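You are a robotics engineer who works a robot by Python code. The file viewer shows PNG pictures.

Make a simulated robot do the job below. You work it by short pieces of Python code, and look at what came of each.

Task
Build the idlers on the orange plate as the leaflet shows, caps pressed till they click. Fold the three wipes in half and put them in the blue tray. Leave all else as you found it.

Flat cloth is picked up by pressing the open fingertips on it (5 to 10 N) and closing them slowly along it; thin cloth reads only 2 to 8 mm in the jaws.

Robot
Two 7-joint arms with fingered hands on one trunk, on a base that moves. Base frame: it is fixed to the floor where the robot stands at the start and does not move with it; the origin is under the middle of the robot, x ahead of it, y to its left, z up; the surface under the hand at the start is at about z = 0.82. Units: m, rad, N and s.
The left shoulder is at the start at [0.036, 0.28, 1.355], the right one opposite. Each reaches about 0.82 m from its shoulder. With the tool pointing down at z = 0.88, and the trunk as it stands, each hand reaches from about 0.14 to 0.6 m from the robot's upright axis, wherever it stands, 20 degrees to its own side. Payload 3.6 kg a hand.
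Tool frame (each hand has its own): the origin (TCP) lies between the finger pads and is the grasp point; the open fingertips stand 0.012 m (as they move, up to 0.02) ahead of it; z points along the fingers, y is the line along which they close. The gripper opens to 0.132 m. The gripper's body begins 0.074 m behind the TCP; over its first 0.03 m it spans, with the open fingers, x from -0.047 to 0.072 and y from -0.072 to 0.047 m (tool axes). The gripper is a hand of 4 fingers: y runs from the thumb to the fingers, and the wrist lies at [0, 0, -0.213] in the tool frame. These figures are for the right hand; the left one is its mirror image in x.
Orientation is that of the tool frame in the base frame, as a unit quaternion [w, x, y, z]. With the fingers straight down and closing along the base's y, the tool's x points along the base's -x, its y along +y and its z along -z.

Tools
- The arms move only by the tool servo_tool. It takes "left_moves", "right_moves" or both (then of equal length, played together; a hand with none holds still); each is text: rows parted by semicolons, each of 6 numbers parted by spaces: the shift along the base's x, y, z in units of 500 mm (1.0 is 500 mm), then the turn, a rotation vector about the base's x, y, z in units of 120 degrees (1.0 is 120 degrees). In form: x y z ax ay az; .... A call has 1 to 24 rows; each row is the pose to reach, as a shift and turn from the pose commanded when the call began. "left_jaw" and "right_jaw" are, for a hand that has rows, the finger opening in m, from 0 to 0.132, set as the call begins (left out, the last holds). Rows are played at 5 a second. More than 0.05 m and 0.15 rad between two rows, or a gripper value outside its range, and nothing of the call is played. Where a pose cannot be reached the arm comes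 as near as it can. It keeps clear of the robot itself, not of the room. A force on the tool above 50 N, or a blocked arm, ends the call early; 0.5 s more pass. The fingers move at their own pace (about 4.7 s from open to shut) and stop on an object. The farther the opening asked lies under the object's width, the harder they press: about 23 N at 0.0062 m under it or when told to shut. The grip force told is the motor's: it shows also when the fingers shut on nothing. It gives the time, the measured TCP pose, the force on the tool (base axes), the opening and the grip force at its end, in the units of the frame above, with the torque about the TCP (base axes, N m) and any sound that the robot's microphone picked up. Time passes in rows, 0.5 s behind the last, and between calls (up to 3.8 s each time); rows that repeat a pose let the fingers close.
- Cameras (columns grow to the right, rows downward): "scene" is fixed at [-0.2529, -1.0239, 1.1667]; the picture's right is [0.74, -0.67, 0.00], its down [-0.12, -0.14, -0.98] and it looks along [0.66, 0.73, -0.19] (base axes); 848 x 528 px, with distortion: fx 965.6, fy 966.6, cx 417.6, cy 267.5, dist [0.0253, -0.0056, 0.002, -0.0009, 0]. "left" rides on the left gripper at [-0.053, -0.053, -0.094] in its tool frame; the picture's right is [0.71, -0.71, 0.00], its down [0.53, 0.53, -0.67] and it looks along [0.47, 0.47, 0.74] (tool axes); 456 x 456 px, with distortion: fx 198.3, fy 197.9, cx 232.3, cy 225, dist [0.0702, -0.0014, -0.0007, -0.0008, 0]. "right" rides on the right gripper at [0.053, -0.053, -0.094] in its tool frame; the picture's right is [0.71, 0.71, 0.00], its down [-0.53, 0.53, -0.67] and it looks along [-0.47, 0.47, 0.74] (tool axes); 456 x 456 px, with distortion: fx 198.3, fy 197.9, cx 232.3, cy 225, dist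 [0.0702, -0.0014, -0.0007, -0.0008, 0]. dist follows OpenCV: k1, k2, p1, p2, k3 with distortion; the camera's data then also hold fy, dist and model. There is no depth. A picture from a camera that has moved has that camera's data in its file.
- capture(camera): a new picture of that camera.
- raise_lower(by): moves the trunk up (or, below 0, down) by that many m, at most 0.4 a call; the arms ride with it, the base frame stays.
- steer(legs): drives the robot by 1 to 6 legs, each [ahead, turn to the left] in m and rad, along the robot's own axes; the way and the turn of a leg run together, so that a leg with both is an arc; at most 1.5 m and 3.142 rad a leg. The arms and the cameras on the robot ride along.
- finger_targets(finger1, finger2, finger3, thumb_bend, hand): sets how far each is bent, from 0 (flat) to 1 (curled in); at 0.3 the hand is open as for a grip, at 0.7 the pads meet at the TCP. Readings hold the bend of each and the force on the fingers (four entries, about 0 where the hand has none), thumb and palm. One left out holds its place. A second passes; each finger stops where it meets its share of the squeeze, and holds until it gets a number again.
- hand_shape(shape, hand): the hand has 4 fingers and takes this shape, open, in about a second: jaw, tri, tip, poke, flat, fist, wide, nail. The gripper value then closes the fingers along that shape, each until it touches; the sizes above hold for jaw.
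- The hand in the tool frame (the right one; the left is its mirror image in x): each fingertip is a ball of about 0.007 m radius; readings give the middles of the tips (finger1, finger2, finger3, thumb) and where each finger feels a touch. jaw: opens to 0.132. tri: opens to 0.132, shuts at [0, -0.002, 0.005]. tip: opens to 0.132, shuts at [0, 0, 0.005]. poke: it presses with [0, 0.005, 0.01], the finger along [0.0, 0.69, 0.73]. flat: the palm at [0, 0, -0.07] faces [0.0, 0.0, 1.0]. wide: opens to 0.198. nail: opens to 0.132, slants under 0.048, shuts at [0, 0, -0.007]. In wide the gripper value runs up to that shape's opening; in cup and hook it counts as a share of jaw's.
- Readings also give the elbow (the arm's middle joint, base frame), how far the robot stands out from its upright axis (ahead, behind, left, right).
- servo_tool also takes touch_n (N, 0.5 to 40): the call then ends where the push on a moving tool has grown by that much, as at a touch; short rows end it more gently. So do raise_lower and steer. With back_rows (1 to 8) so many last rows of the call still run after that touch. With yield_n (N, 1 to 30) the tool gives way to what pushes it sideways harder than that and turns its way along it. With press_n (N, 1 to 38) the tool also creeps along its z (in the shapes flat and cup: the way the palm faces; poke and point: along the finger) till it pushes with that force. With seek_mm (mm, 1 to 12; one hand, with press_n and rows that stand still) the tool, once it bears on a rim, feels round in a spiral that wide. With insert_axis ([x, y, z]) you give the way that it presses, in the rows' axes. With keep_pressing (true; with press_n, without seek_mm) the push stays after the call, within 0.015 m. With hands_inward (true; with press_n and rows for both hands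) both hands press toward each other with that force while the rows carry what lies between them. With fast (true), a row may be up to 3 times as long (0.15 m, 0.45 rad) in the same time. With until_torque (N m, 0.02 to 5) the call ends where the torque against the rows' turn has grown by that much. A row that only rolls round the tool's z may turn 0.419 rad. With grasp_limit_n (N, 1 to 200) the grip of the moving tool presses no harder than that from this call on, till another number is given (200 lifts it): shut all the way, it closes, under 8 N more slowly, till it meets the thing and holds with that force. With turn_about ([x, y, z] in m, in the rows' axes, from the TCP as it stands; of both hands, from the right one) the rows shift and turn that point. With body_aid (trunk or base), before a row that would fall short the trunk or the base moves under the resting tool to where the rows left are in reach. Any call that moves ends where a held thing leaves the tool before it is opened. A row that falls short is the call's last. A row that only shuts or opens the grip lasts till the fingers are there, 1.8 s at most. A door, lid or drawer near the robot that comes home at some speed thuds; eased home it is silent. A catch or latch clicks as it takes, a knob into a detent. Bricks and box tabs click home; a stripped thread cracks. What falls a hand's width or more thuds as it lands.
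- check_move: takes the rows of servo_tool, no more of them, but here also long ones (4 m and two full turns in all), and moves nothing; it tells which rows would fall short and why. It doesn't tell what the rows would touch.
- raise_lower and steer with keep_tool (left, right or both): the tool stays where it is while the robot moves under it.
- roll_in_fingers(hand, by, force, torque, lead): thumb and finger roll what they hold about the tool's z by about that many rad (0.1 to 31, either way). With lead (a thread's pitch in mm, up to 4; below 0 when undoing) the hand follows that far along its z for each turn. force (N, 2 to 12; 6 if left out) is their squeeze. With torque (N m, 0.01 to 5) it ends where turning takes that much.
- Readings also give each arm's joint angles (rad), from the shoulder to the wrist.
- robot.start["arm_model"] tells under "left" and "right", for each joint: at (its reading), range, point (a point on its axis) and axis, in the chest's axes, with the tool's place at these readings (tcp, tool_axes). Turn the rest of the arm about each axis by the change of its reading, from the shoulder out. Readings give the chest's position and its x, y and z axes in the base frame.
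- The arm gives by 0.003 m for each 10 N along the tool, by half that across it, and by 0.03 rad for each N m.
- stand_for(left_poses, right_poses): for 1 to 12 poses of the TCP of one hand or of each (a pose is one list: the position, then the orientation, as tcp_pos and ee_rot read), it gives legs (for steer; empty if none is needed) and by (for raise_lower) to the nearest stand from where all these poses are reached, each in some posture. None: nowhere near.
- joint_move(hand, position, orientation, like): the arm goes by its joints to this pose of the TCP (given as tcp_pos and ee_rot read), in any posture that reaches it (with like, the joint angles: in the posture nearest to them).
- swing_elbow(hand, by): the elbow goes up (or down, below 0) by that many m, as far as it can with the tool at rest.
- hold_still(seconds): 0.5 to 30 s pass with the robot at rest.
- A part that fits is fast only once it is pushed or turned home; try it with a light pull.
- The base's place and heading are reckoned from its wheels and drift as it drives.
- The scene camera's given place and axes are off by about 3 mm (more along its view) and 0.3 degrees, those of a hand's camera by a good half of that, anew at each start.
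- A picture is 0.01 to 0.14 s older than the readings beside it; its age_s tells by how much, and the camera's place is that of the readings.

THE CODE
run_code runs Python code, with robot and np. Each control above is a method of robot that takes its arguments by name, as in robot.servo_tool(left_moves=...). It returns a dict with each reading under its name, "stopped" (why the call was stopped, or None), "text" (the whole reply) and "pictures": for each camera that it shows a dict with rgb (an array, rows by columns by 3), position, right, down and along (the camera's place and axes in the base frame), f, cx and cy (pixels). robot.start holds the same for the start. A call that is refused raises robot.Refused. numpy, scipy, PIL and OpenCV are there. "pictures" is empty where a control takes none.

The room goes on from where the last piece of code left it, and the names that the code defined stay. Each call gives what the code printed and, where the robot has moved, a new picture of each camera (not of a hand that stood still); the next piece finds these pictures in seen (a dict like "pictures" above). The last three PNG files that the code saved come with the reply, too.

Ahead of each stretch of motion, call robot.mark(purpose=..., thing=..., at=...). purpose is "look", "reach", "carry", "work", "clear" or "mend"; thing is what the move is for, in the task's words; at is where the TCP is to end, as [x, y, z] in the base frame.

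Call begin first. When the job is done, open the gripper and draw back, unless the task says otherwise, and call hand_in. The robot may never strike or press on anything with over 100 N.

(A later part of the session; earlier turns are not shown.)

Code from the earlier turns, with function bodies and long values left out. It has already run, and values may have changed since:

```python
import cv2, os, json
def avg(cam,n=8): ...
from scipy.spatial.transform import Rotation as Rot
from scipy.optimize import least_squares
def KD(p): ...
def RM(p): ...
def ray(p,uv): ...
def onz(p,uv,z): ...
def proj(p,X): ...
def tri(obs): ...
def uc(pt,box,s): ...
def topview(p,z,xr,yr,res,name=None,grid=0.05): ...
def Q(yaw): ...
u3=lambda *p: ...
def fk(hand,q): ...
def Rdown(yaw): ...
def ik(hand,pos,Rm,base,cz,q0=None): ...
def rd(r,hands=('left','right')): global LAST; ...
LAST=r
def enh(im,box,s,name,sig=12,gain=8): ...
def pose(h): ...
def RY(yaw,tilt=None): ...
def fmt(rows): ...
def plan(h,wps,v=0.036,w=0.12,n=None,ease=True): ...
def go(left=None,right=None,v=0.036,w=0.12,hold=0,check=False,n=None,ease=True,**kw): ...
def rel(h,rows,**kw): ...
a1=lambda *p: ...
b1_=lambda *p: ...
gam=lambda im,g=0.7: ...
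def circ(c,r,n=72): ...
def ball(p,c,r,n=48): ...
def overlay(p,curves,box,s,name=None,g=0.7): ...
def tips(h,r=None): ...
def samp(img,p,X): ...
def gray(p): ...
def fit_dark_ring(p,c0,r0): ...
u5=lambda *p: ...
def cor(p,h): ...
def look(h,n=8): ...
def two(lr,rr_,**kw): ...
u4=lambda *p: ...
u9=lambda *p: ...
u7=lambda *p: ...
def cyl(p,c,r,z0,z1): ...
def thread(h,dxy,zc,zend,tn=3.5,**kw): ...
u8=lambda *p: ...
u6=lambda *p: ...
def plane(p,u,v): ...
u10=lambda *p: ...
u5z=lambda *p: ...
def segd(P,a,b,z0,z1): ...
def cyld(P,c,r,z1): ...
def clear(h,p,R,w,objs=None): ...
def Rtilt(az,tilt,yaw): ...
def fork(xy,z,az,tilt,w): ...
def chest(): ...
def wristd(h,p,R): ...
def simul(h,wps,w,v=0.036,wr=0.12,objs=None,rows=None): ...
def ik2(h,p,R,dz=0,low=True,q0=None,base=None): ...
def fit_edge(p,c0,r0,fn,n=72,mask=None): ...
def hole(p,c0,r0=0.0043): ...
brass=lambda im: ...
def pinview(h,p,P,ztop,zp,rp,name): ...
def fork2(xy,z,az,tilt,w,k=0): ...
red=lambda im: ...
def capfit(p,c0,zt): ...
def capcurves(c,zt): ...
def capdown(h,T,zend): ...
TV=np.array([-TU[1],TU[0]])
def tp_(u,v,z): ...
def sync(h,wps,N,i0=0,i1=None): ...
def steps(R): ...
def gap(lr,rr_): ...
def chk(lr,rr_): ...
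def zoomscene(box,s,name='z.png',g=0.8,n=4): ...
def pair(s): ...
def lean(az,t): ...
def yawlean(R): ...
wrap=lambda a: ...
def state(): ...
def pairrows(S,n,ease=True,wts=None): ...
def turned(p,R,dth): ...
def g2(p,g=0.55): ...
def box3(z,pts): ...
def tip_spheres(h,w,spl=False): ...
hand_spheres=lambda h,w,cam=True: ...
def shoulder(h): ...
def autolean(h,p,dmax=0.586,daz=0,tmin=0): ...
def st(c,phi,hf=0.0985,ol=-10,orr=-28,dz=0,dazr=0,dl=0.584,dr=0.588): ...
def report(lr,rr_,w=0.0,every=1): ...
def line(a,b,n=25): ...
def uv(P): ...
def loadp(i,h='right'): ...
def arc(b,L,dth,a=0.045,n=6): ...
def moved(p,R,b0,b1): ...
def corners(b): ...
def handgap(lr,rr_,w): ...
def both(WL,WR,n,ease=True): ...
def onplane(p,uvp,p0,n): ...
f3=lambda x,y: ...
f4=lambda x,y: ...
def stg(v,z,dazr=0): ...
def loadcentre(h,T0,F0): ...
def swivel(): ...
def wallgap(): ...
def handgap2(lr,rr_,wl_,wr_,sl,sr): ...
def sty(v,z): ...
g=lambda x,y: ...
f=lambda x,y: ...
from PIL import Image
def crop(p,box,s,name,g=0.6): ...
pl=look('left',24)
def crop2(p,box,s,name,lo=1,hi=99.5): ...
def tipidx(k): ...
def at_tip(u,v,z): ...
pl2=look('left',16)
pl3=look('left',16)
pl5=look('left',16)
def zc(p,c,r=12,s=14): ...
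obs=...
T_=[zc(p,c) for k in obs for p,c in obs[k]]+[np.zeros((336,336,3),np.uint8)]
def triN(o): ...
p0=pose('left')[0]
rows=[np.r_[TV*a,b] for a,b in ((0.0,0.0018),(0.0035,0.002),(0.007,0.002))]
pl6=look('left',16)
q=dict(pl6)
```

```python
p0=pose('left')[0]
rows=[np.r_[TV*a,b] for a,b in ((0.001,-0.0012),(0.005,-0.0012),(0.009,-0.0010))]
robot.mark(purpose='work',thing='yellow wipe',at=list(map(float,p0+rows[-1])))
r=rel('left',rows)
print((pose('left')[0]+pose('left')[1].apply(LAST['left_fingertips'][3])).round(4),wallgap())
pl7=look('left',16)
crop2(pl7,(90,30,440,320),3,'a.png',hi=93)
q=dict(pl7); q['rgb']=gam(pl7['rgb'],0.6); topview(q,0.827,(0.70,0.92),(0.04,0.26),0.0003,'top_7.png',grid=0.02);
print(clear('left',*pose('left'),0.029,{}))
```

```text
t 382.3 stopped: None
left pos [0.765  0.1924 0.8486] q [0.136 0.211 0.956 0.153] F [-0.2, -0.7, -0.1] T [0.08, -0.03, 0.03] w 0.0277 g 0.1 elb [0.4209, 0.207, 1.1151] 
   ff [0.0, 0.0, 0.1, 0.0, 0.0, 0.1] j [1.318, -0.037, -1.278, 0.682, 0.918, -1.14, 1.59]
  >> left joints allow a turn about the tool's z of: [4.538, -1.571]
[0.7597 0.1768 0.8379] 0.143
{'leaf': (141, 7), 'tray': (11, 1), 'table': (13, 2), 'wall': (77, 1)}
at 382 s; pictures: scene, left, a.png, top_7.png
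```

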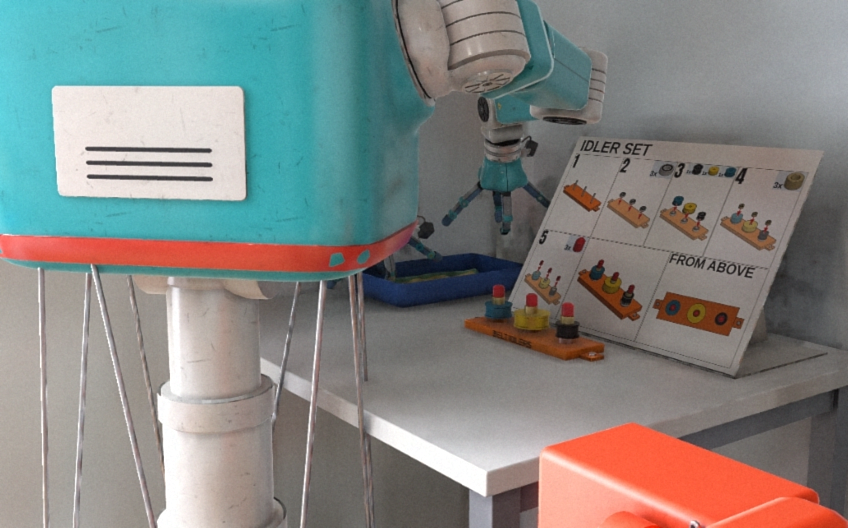

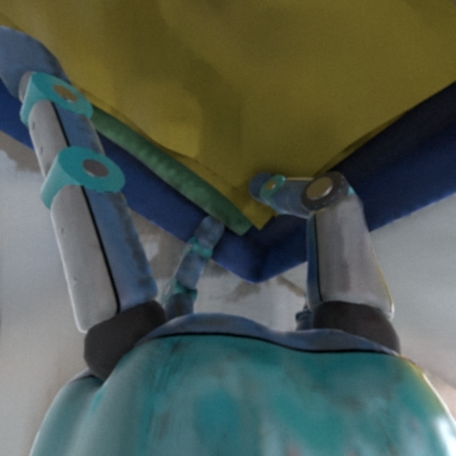

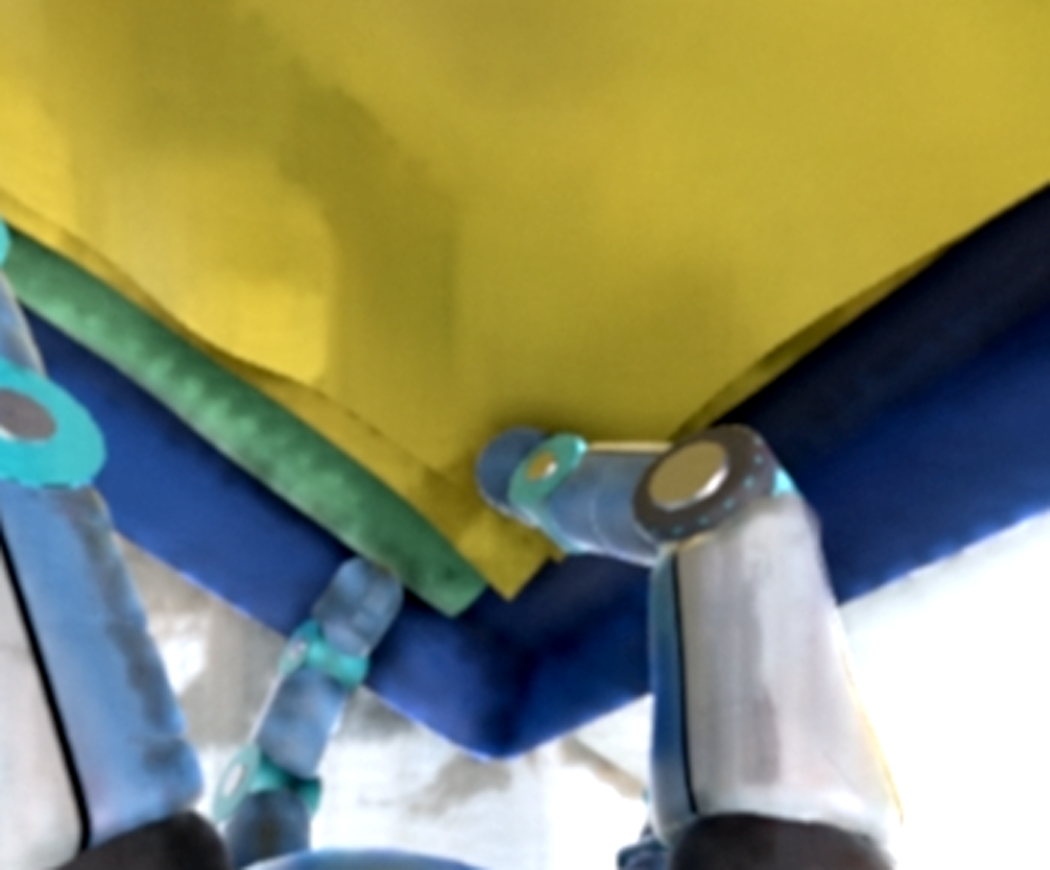

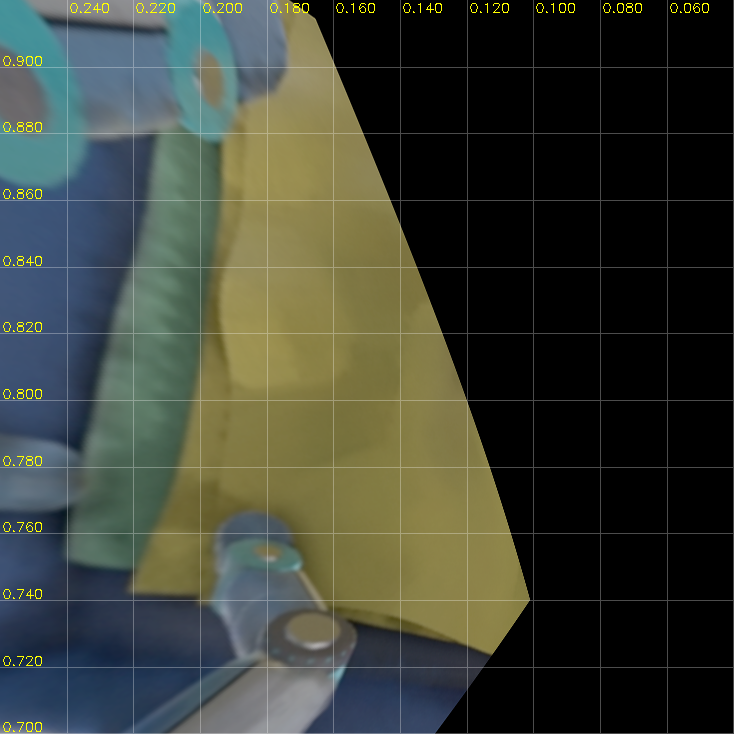

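```python
print(pose('left')[0],yawlean(pose('left')[1]),pose('right')[0],yawlean(pose('right')[1]))
WL=[(0.763,0.190,0.885,-25,-19,-14),(0.725,0.160,0.93,-28,-12,-7),(0.680,0.128,0.955,-35,-3,-1),(0.660,0.112,0.96,-40,0,0)]
WR=[(0.945,0.096,0.945,145,-15,-14),(0.915,0.094,0.96,140,-11,-10),(0.865,0.082,0.968,131,-5,-5),(0.825,0.060,0.97,121,0,0)]
lr,rr_=both(WL,WR,11); chk(lr,rr_); report(lr,rr_,0.029); print(handgap(lr,rr_,0.029))
```

```text
[0.765  0.1924 0.8486] (np.float64(-24.892571186388352), [np.float64(-19.128606224164457), np.float64(-13.85706930410824)]) [0.9501 0.0951 0.9318] (np.float64(-214.91661221463414), [np.float64(-15.497880044325163), np.float64(-14.330116780814247)])
(np.float64(0.027), np.float64(0.094)) (np.float64(0.022), np.float64(0.086)) every row is in reach
0 [0.765 0.192 0.863] tray (19, 1) tab (28, 2) wall 77 [0.585, 0.219] | [0.949 0.096 0.937] tray (65, 1) tab (102, 1) leaf (75, 6) 0.573
1 [0.763 0.191 0.881] tray (28, 3) tab (45, 3) wall 79 [0.58, 0.229] | [0.946 0.096 0.943] tray (72, 1) tab (108, 1) leaf (80, 6) 0.571
2 [0.758 0.186 0.898] tray (38, 3) tab (63, 3) wall 84 [0.573, 0.239] | [0.94  0.096 0.95 ] tray (78, 1) tab (115, 1) leaf (82, 5) 0.569
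3 [0.743 0.173 0.916] tray (46, 3) tab (82, 3) wall 95 [0.563, 0.253] | [0.929 0.095 0.955] tray (84, 1) tab (121, 1) leaf (85, 5) 0.567
4 [0.724 0.16  0.931] tray (59, 3) tab (98, 3) wall 109 [0.555, 0.263] | [0.914 0.094 0.96 ] tray (89, 1) tab (127, 1) leaf (89, 5) 0.565
5 [0.705 0.146 0.943] tray (75, 3) tab (112, 3) wall 123 [0.548, 0.269] | [0.896 0.091 0.964] tray (93, 1) tab (132, 1) leaf (82, 0) 0.559
6 [0.687 0.133 0.952] tray (88, 1) tab (123, 3) wall 136 [0.542, 0.273] | [0.875 0.085 0.967] tray (97, 1) tab (136, 1) leaf (65, 0) 0.552
7 [0.676 0.125 0.956] tray (94, 1) tab (128, 3) wall 142 [0.538, 0.275] | [0.858 0.079 0.969] tray (100, 1) tab (138, 1) leaf (49, 0) 0.546
8 [0.668 0.118 0.959] tray (97, 1) tab (130, 3) wall 146 [0.535, 0.276] | [0.844 0.072 0.969] tray (102, 1) tab (140, 1) leaf (36, 0) 0.54
9 [0.662 0.114 0.96 ] tray (100, 1) tab (132, 3) wall 149 [0.532, 0.276] | [0.833 0.065 0.97 ] tray (104, 3) tab (141, 1) leaf (28, 0) 0.535
10 [0.66  0.112 0.96 ] tray (100, 1) tab (132, 1) wall 150 [0.531, 0.277] | [0.825 0.06  0.97 ] tray (103, 3) tab (142, 1) leaf (26, 0) 0.531
[37, 28, 22, 27, 41, 55, 67, 60, 55, 51, 47]
at 382 s; pictures: scene
```

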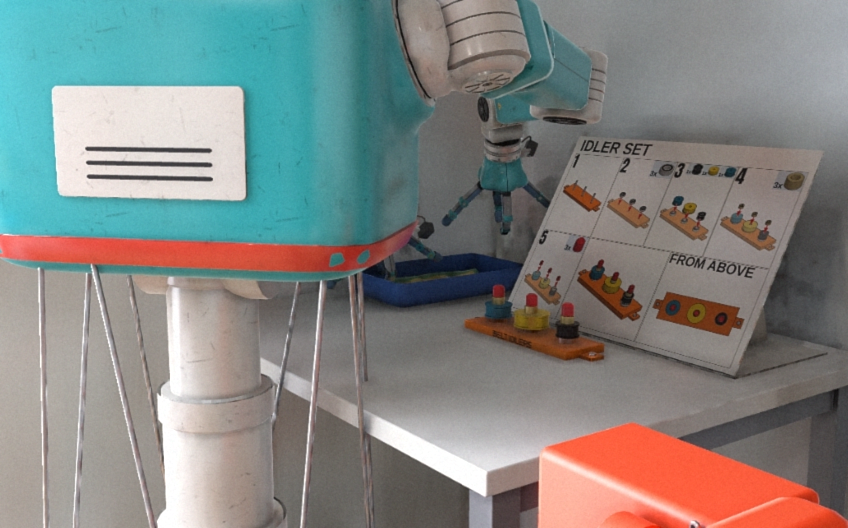

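```python
print(swivel(),wallgap())
def elb(p,R,sw):
    sh=shoulder('left'); w=p+R.apply([0,0,-0.213]); d=np.linalg.norm(w-sh); u=(w-sh)/d
    dn=np.array([0,0,-1.0]); dn-=u*(dn@u); dn/=np.linalg.norm(dn); side=np.cross(u,dn); side*=np.sign(side[1])
    rad=np.sqrt(max(0,0.3005**2-(d/2)**2))+0.015; e=(w+sh)/2+rad*(np.cos(np.radians(sw))*dn+np.sin(np.radians(sw))*side)
    return round(0.325-0.112*(e[0]-0.64)-e[1],3)
sw=swivel()[0]; print(elb(*pose('left'),sw))
WL=[(0.762,0.186,0.888,-25,-19,-14),(0.730,0.155,0.935,-27,-10,-9),(0.700,0.118,0.965,-33,-1,-4),(0.680,0.085,0.975,-42,3,-2)]
WR=[(0.946,0.096,0.950,145,-15,-14),(0.915,0.096,0.968,140,-11,-10),(0.875,0.090,0.975,132,-5,-5),(0.845,0.078,0.978,124,0,0)]
lr,rr_=both(WL,WR,11); chk(lr,rr_); report(lr,rr_,0.029,2); print(handgap(lr,rr_,0.029))
p_,R_=pose('left'); print([(elb(p_+a[:3],Rot.from_rotvec(a[3:])*R_,sw),elb(p_+a[:3],Rot.from_rotvec(a[3:])*R_,90)) for a in lr])
```

```text
(np.float64(83.1), np.float64(0.071)) 0.143
0.141
(np.float64(0.026), np.float64(0.091)) (np.float64(0.017), np.float64(0.08)) every row is in reach
0 [0.765 0.191 0.862] tray (19, 1) tab (27, 2) wall 78 [0.585, 0.219] | [0.95  0.096 0.938] tray (67, 1) tab (103, 1) leaf (75, 6) 0.573
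2 [0.759 0.183 0.897] tray (38, 3) tab (62, 3) wall 87 [0.574, 0.236] | [0.943 0.096 0.954] tray (82, 1) tab (119, 1) leaf (82, 5) 0.57
4 [0.733 0.158 0.932] tray (61, 3) tab (99, 3) wall 111 [0.567, 0.241] | [0.918 0.096 0.967] tray (96, 1) tab (134, 1) leaf (91, 5) 0.566
6 [0.708 0.129 0.959] tray (90, 3) tab (128, 3) wall 140 [0.567, 0.234] | [0.887 0.092 0.973] tray (103, 1) tab (142, 1) leaf (77, 0) 0.562
8 [0.69  0.103 0.971] tray (105, 1) tab (143, 3) wall 161 [0.566, 0.227] | [0.861 0.085 0.977] tray (108, 1) tab (147, 1) leaf (54, 0) 0.559
10 [0.68  0.085 0.975] tray (109, 1) tab (147, 1) wall 173 [0.563, 0.223] | [0.845 0.078 0.978] tray (111, 1) tab (150, 1) leaf (40, 0) 0.557
[39, 32, 27, 30, 40, 51, 55, 50, 47, 45, 44]
[(np.float64(0.133), np.float64(0.132)), (np.float64(0.124), np.float64(0.123)), (np.float64(0.116), np.float64(0.115)), (np.float64(0.111), np.float64(0.11)), (np.float64(0.11), np.float64(0.109)), (np.float64(0.112), np.float64(0.111)), (np.float64(0.117), np.float64(0.116)), (np.float64(0.121), np.float64(0.12)), (np.float64(0.123), np.float64(0.122)), (np.float64(0.126), np.float64(0.125)), (np.float64(0.127), np.float64(0.127))]
at 382 s; pictures: scene
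```

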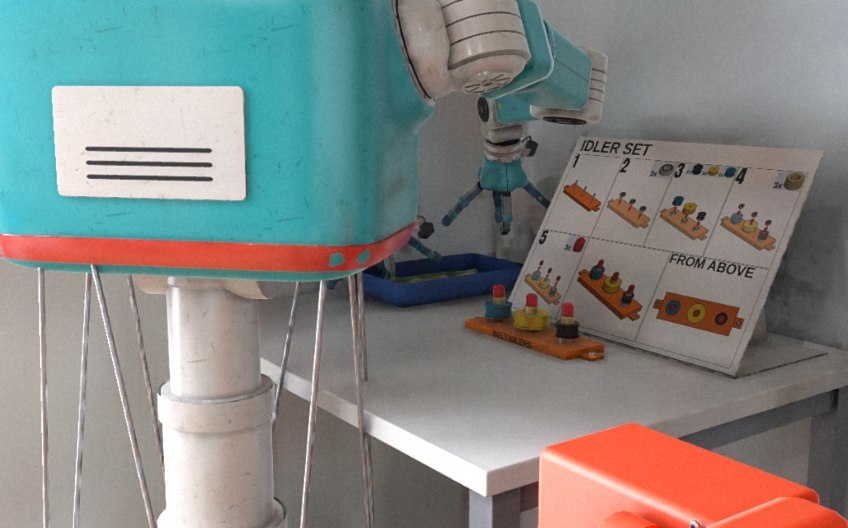

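```python
WL=[(0.762,0.186,0.888,-25,-19,-14),(0.730,0.155,0.935,-27,-10,-9),(0.708,0.128,0.958,-31,-3,-5)]
WR=[(0.946,0.096,0.950,145,-15,-14),(0.915,0.096,0.968,140,-11,-10),(0.887,0.092,0.973,134,-7,-7)]
lr,rr_=both(WL,WR,8); ok=chk(lr,rr_); print(handgap(lr,rr_,0.029))
p_,R_=pose('left'); print([float(elb(p_+a[:3],Rot.from_rotvec(a[3:])*R_,90)) for a in lr])
if ok:
    robot.mark(purpose='clear',thing='yellow wipe',at=[0.708,0.128,0.958])
    r=two(lr,rr_); print(wallgap())
    pl8=look('left',16); pr8=look('right',16)
    for nm,p in (('l',pl8),('r',pr8)):
        q=dict(p); q['rgb']=gam(p['rgb'],0.6); topview(q,0.833,(0.70,1.02),(0.04,0.26),0.0004,f'top_{nm}.png',grid=0.02)
    zoomscene((350,220,640,380),4,'z.png',g=0.6);
```

```text
(np.float64(0.025), np.float64(0.086)) (np.float64(0.015), np.float64(0.06)) every row is in reach
[39, 32, 27, 30, 41, 50, 59, 55]
[0.132, 0.122, 0.114, 0.11, 0.109, 0.111, 0.114, 0.117]
t 384.4 stopped: None
left pos [0.7073 0.128  0.958 ] q [0.013 0.269 0.962 0.051] F [0.1, -0.3, 0.1] T [0.05, 0.03, 0.01] w 0.0277 g 0.1 elb [0.4301, 0.2249, 1.1679] 
   ff [0.1, 0.0, 0.1, 0.1, 0.1, 0.0] j [1.47, 0.04, -1.122, 0.941, 1.21, -1.606, 1.534]
right pos [0.8868 0.0922 0.9735] q [-0.078  0.916 -0.391  0.032] F [-0.4, 0.5, 0.5] T [-0.11, -0.05, -0.01] w 0.0292 g 0.1 elb [0.7509, -0.202, 1.1902] 
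   ff [0.0, 0.1, 0.0, 0.0, 0.0, 0.0] j [1.384, 0.592, -1.166, 0.995, -1.768, 1.419, 0.527]
  >> left joints allow a turn about the tool's z of: [4.538, -1.571] | right joints allow a turn about the tool's z of: [2.443, -3.491]
0.124
at 384 s; pictures: scene, right, left, top_l.png, top_r.png, z.png
```

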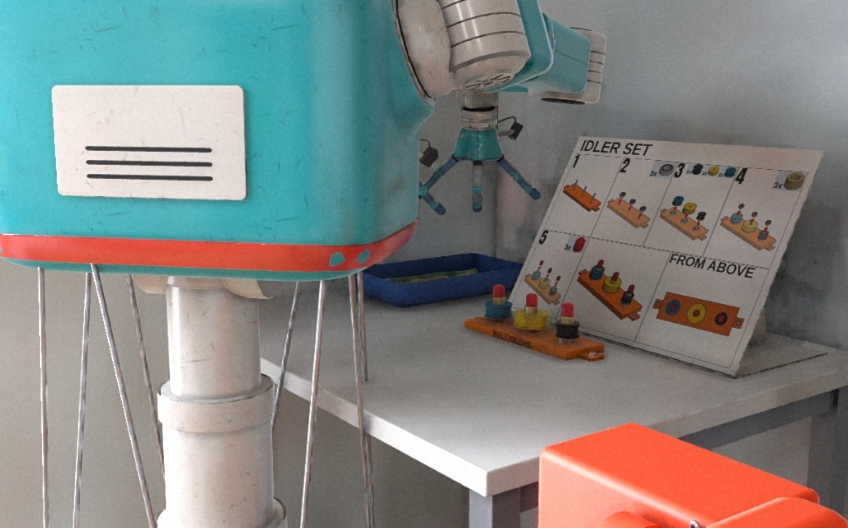

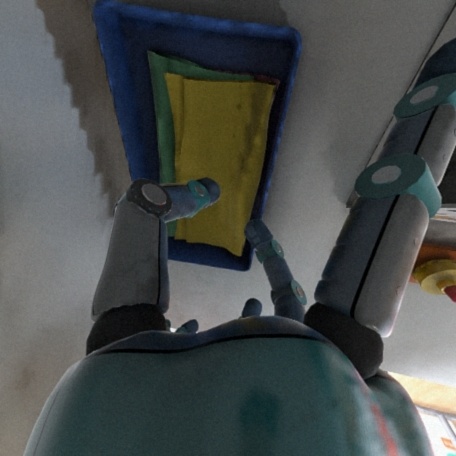

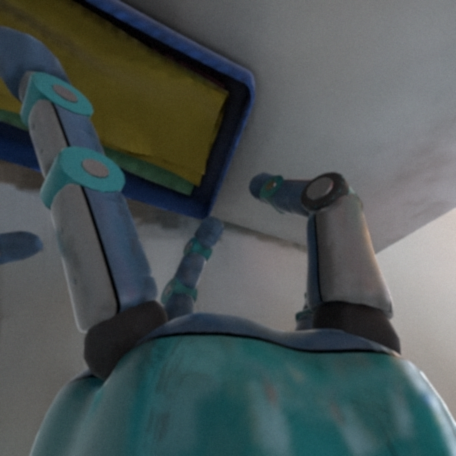

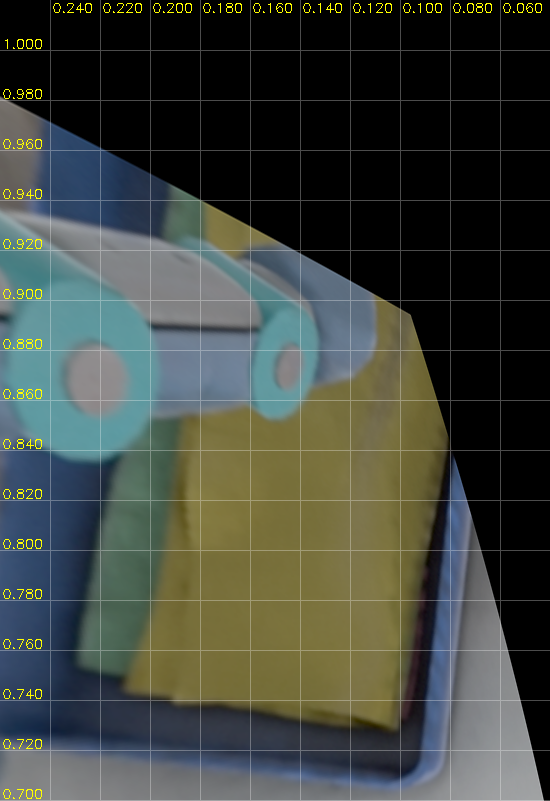

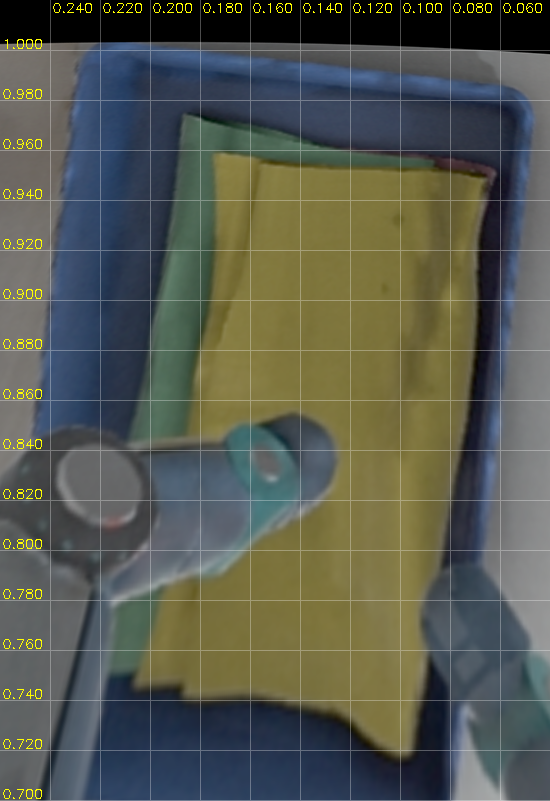

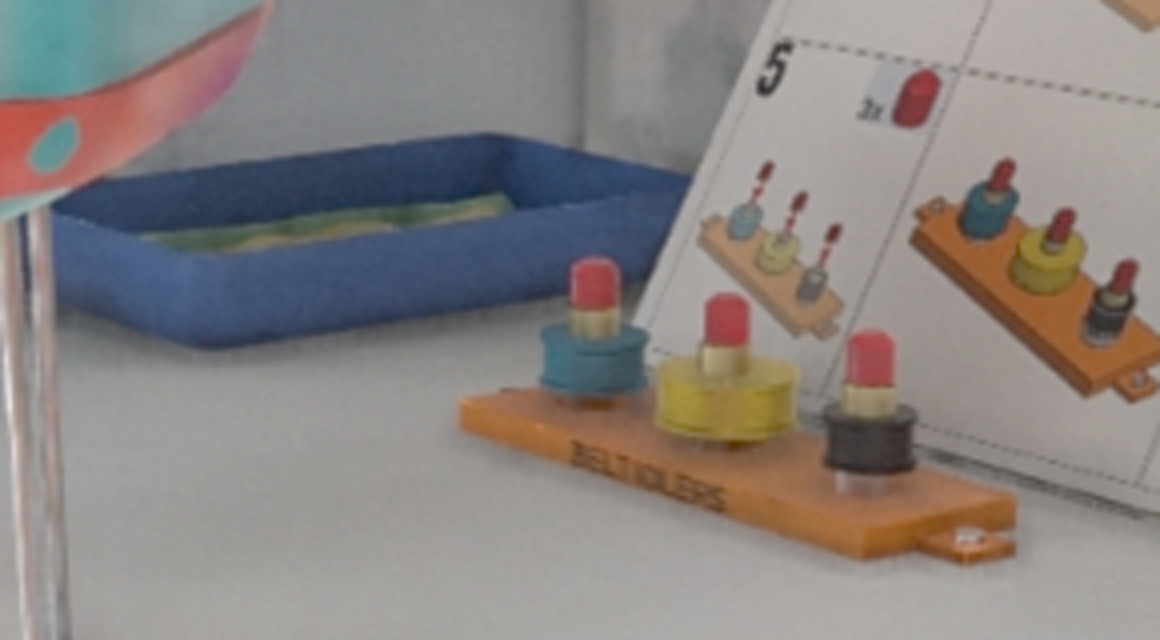

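```python
WL=[(0.688,0.098,0.975,-38,2,-3),(0.672,0.072,0.990,-44,4,-1)]
WR=[(0.865,0.088,0.985,129,-3,-3),(0.845,0.080,1.000,124,0,0)]
lr,rr_=both(WL,WR,6); ok=chk(lr,rr_); hg=handgap(lr,rr_,0.07); print(hg); report(lr,rr_,0.07,2)
p_,R_=pose('left'); eg=[float(elb(p_+a[:3],Rot.from_rotvec(a[3:])*R_,90)) for a in lr]; print(eg)
lf=clear('right',np.array(WR[-1][:3]),Rtilt(0,0,124),0.07,{})['leaf'][0]
if ok and min(hg)>20 and min(eg)>0.105 and lf>25:
    robot.mark(purpose='clear',thing='wipes',at=[0.672,0.072,0.990])
    r=two(lr,rr_,left_jaw=0.07,right_jaw=0.07); print(wallgap())
    zoomscene((340,120,848,400),2.5,'z.png',g=0.7)
    a=robot.start['pictures']['scene']['rgb']; Image.fromarray(cv2.resize(gam(a,0.7)[120:400,340:848],None,fx=2.5,fy=2.5,interpolation=cv2.INTER_CUBIC)).save('z0.png')
```

```text
(np.float64(0.015), np.float64(0.055)) (np.float64(0.011), np.float64(0.05)) every row is in reach
[49, 48, 50, 48, 48, 49]
0 [0.703 0.122 0.961] tray (95, 3) tab (130, 3) wall 144 [0.568, 0.23] | [0.883 0.092 0.975] tray (102, 1) tab (141, 1) leaf (73, 0) 0.562
2 [0.69  0.102 0.973] tray (107, 1) tab (144, 3) wall 162 [0.567, 0.223] | [0.868 0.089 0.983] tray (113, 1) tab (152, 1) leaf (60, 0) 0.562
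4 [0.677 0.08  0.986] tray (118, 1) tab (157, 1) wall 178 [0.562, 0.222] | [0.851 0.083 0.995] tray (128, 1) tab (166, 1) leaf (48, 0) 0.56
5 [0.672 0.072 0.99 ] tray (122, 1) tab (161, 1) wall 184 [0.559, 0.223] | [0.845 0.08  1.   ] tray (134, 1) tab (172, 1) leaf (45, 0) 0.558
[0.12, 0.124, 0.126, 0.127, 0.127, 0.126]
t 386.1 stopped: None
left pos [0.6731 0.0719 0.9903] q [-0.035  0.373  0.927 -0.004] F [-0.2, -0.3, 0.0] T [0.05, -0.01, 0.0] w 0.0698 g 0.0 elb [0.436, 0.2098, 1.1779] 
   ff [0.0, 0.0, 0.0, 0.1, 0.0, 0.1] j [1.506, -0.002, -1.058, 1.009, 1.325, -1.756, 1.426]
right pos [0.8453 0.0798 0.9998] q [-0.003  0.884 -0.468  0.001] F [-0.5, 0.2, 0.2] T [-0.05, -0.06, -0.01] w 0.0702 g 0.0 elb [0.75, -0.1961, 1.2041] 
   ff [0.0, 0.0, 0.0, 0.0, 0.0, 0.0] j [1.431, 0.585, -1.148, 1.031, -1.67, 1.613, 0.745]
  >> left joints allow a turn about the tool's z of: [4.363, -1.571] | right joints allow a turn about the tool's z of: [2.269, -3.665]
0.138
at 386 s; pictures: scene, right, left, z.png, z0.png
```

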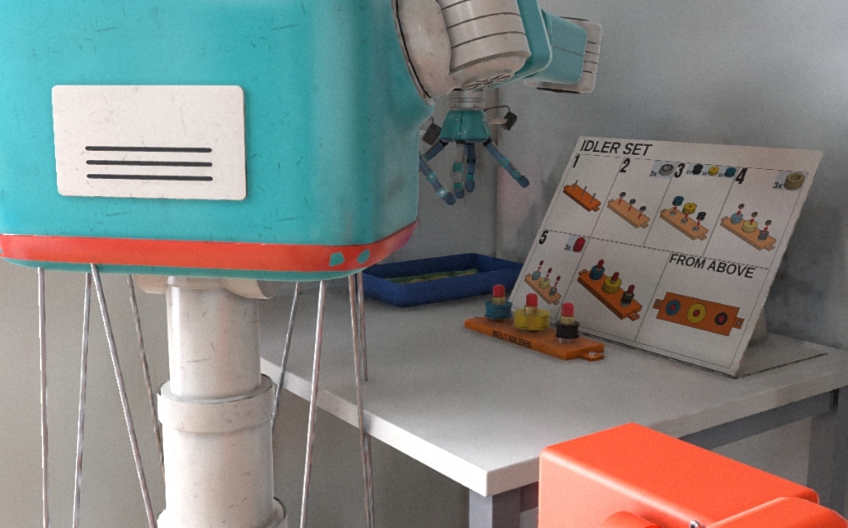

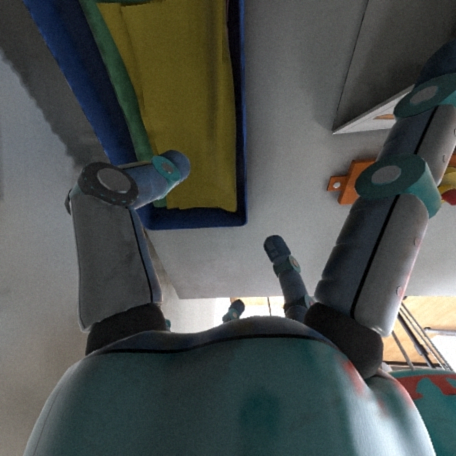

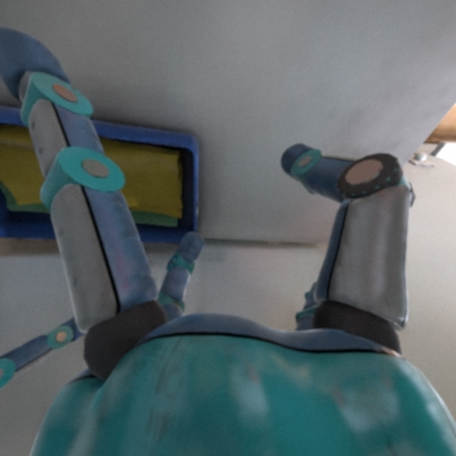

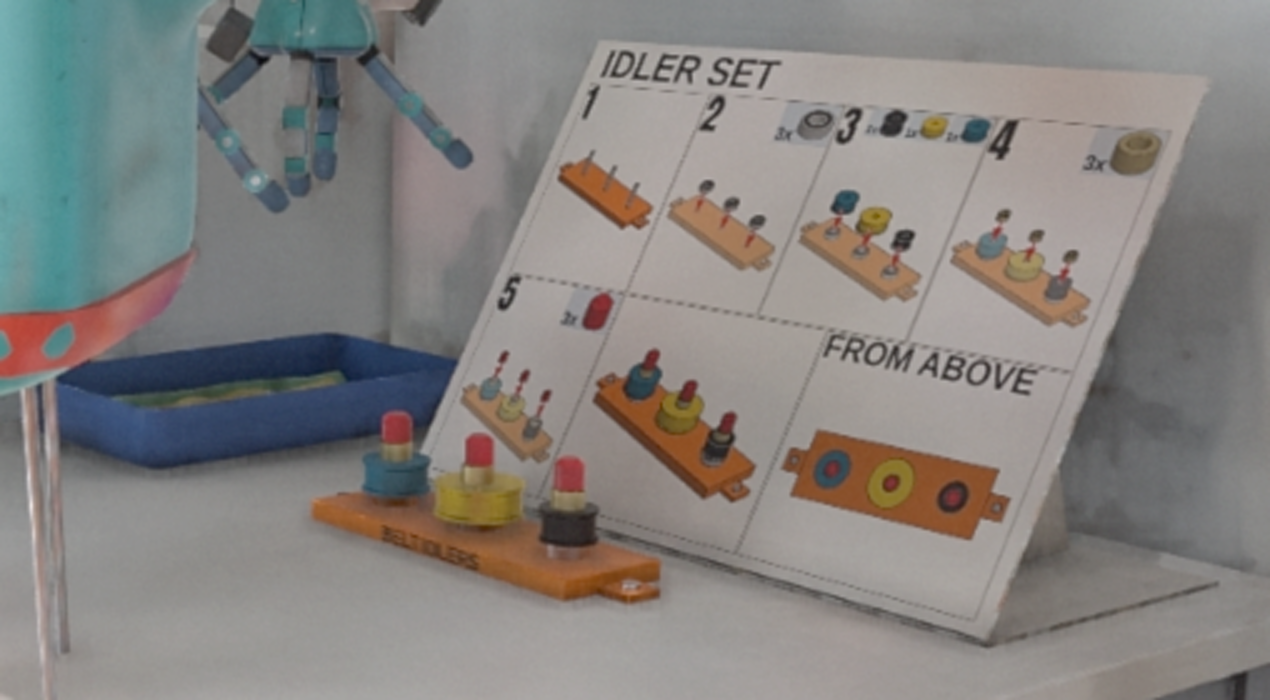

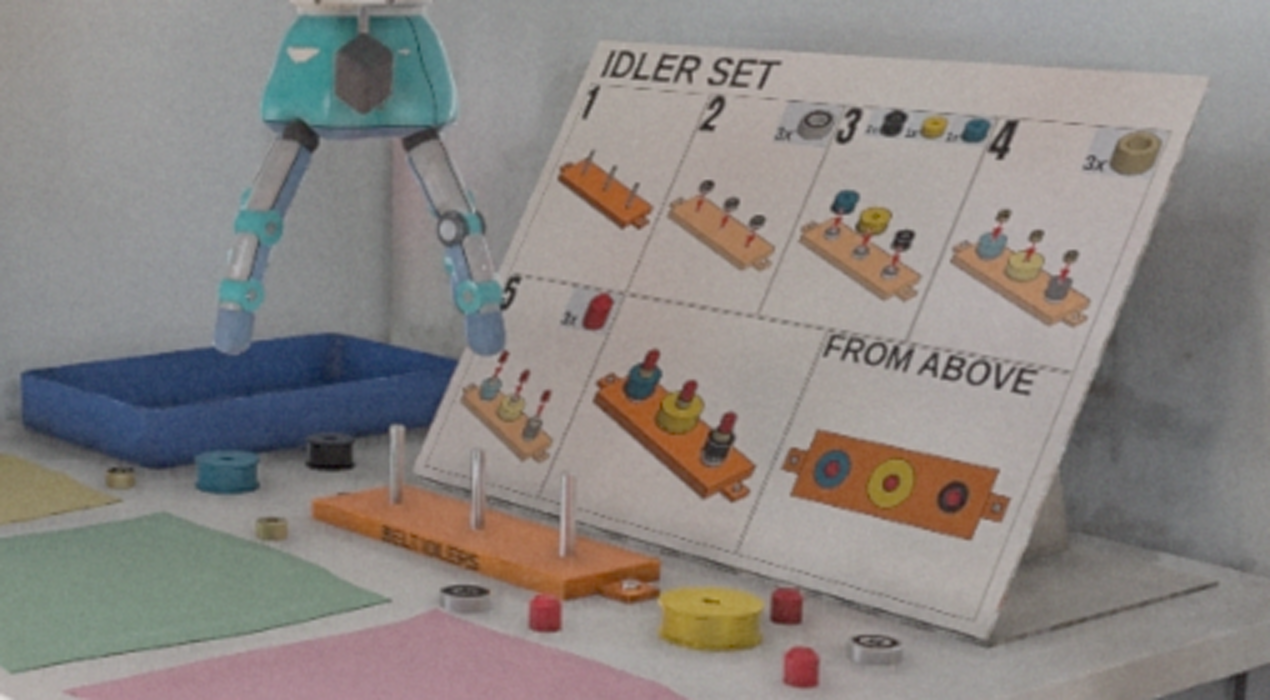

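Request:
hand_in()

```text
Handed in.
```

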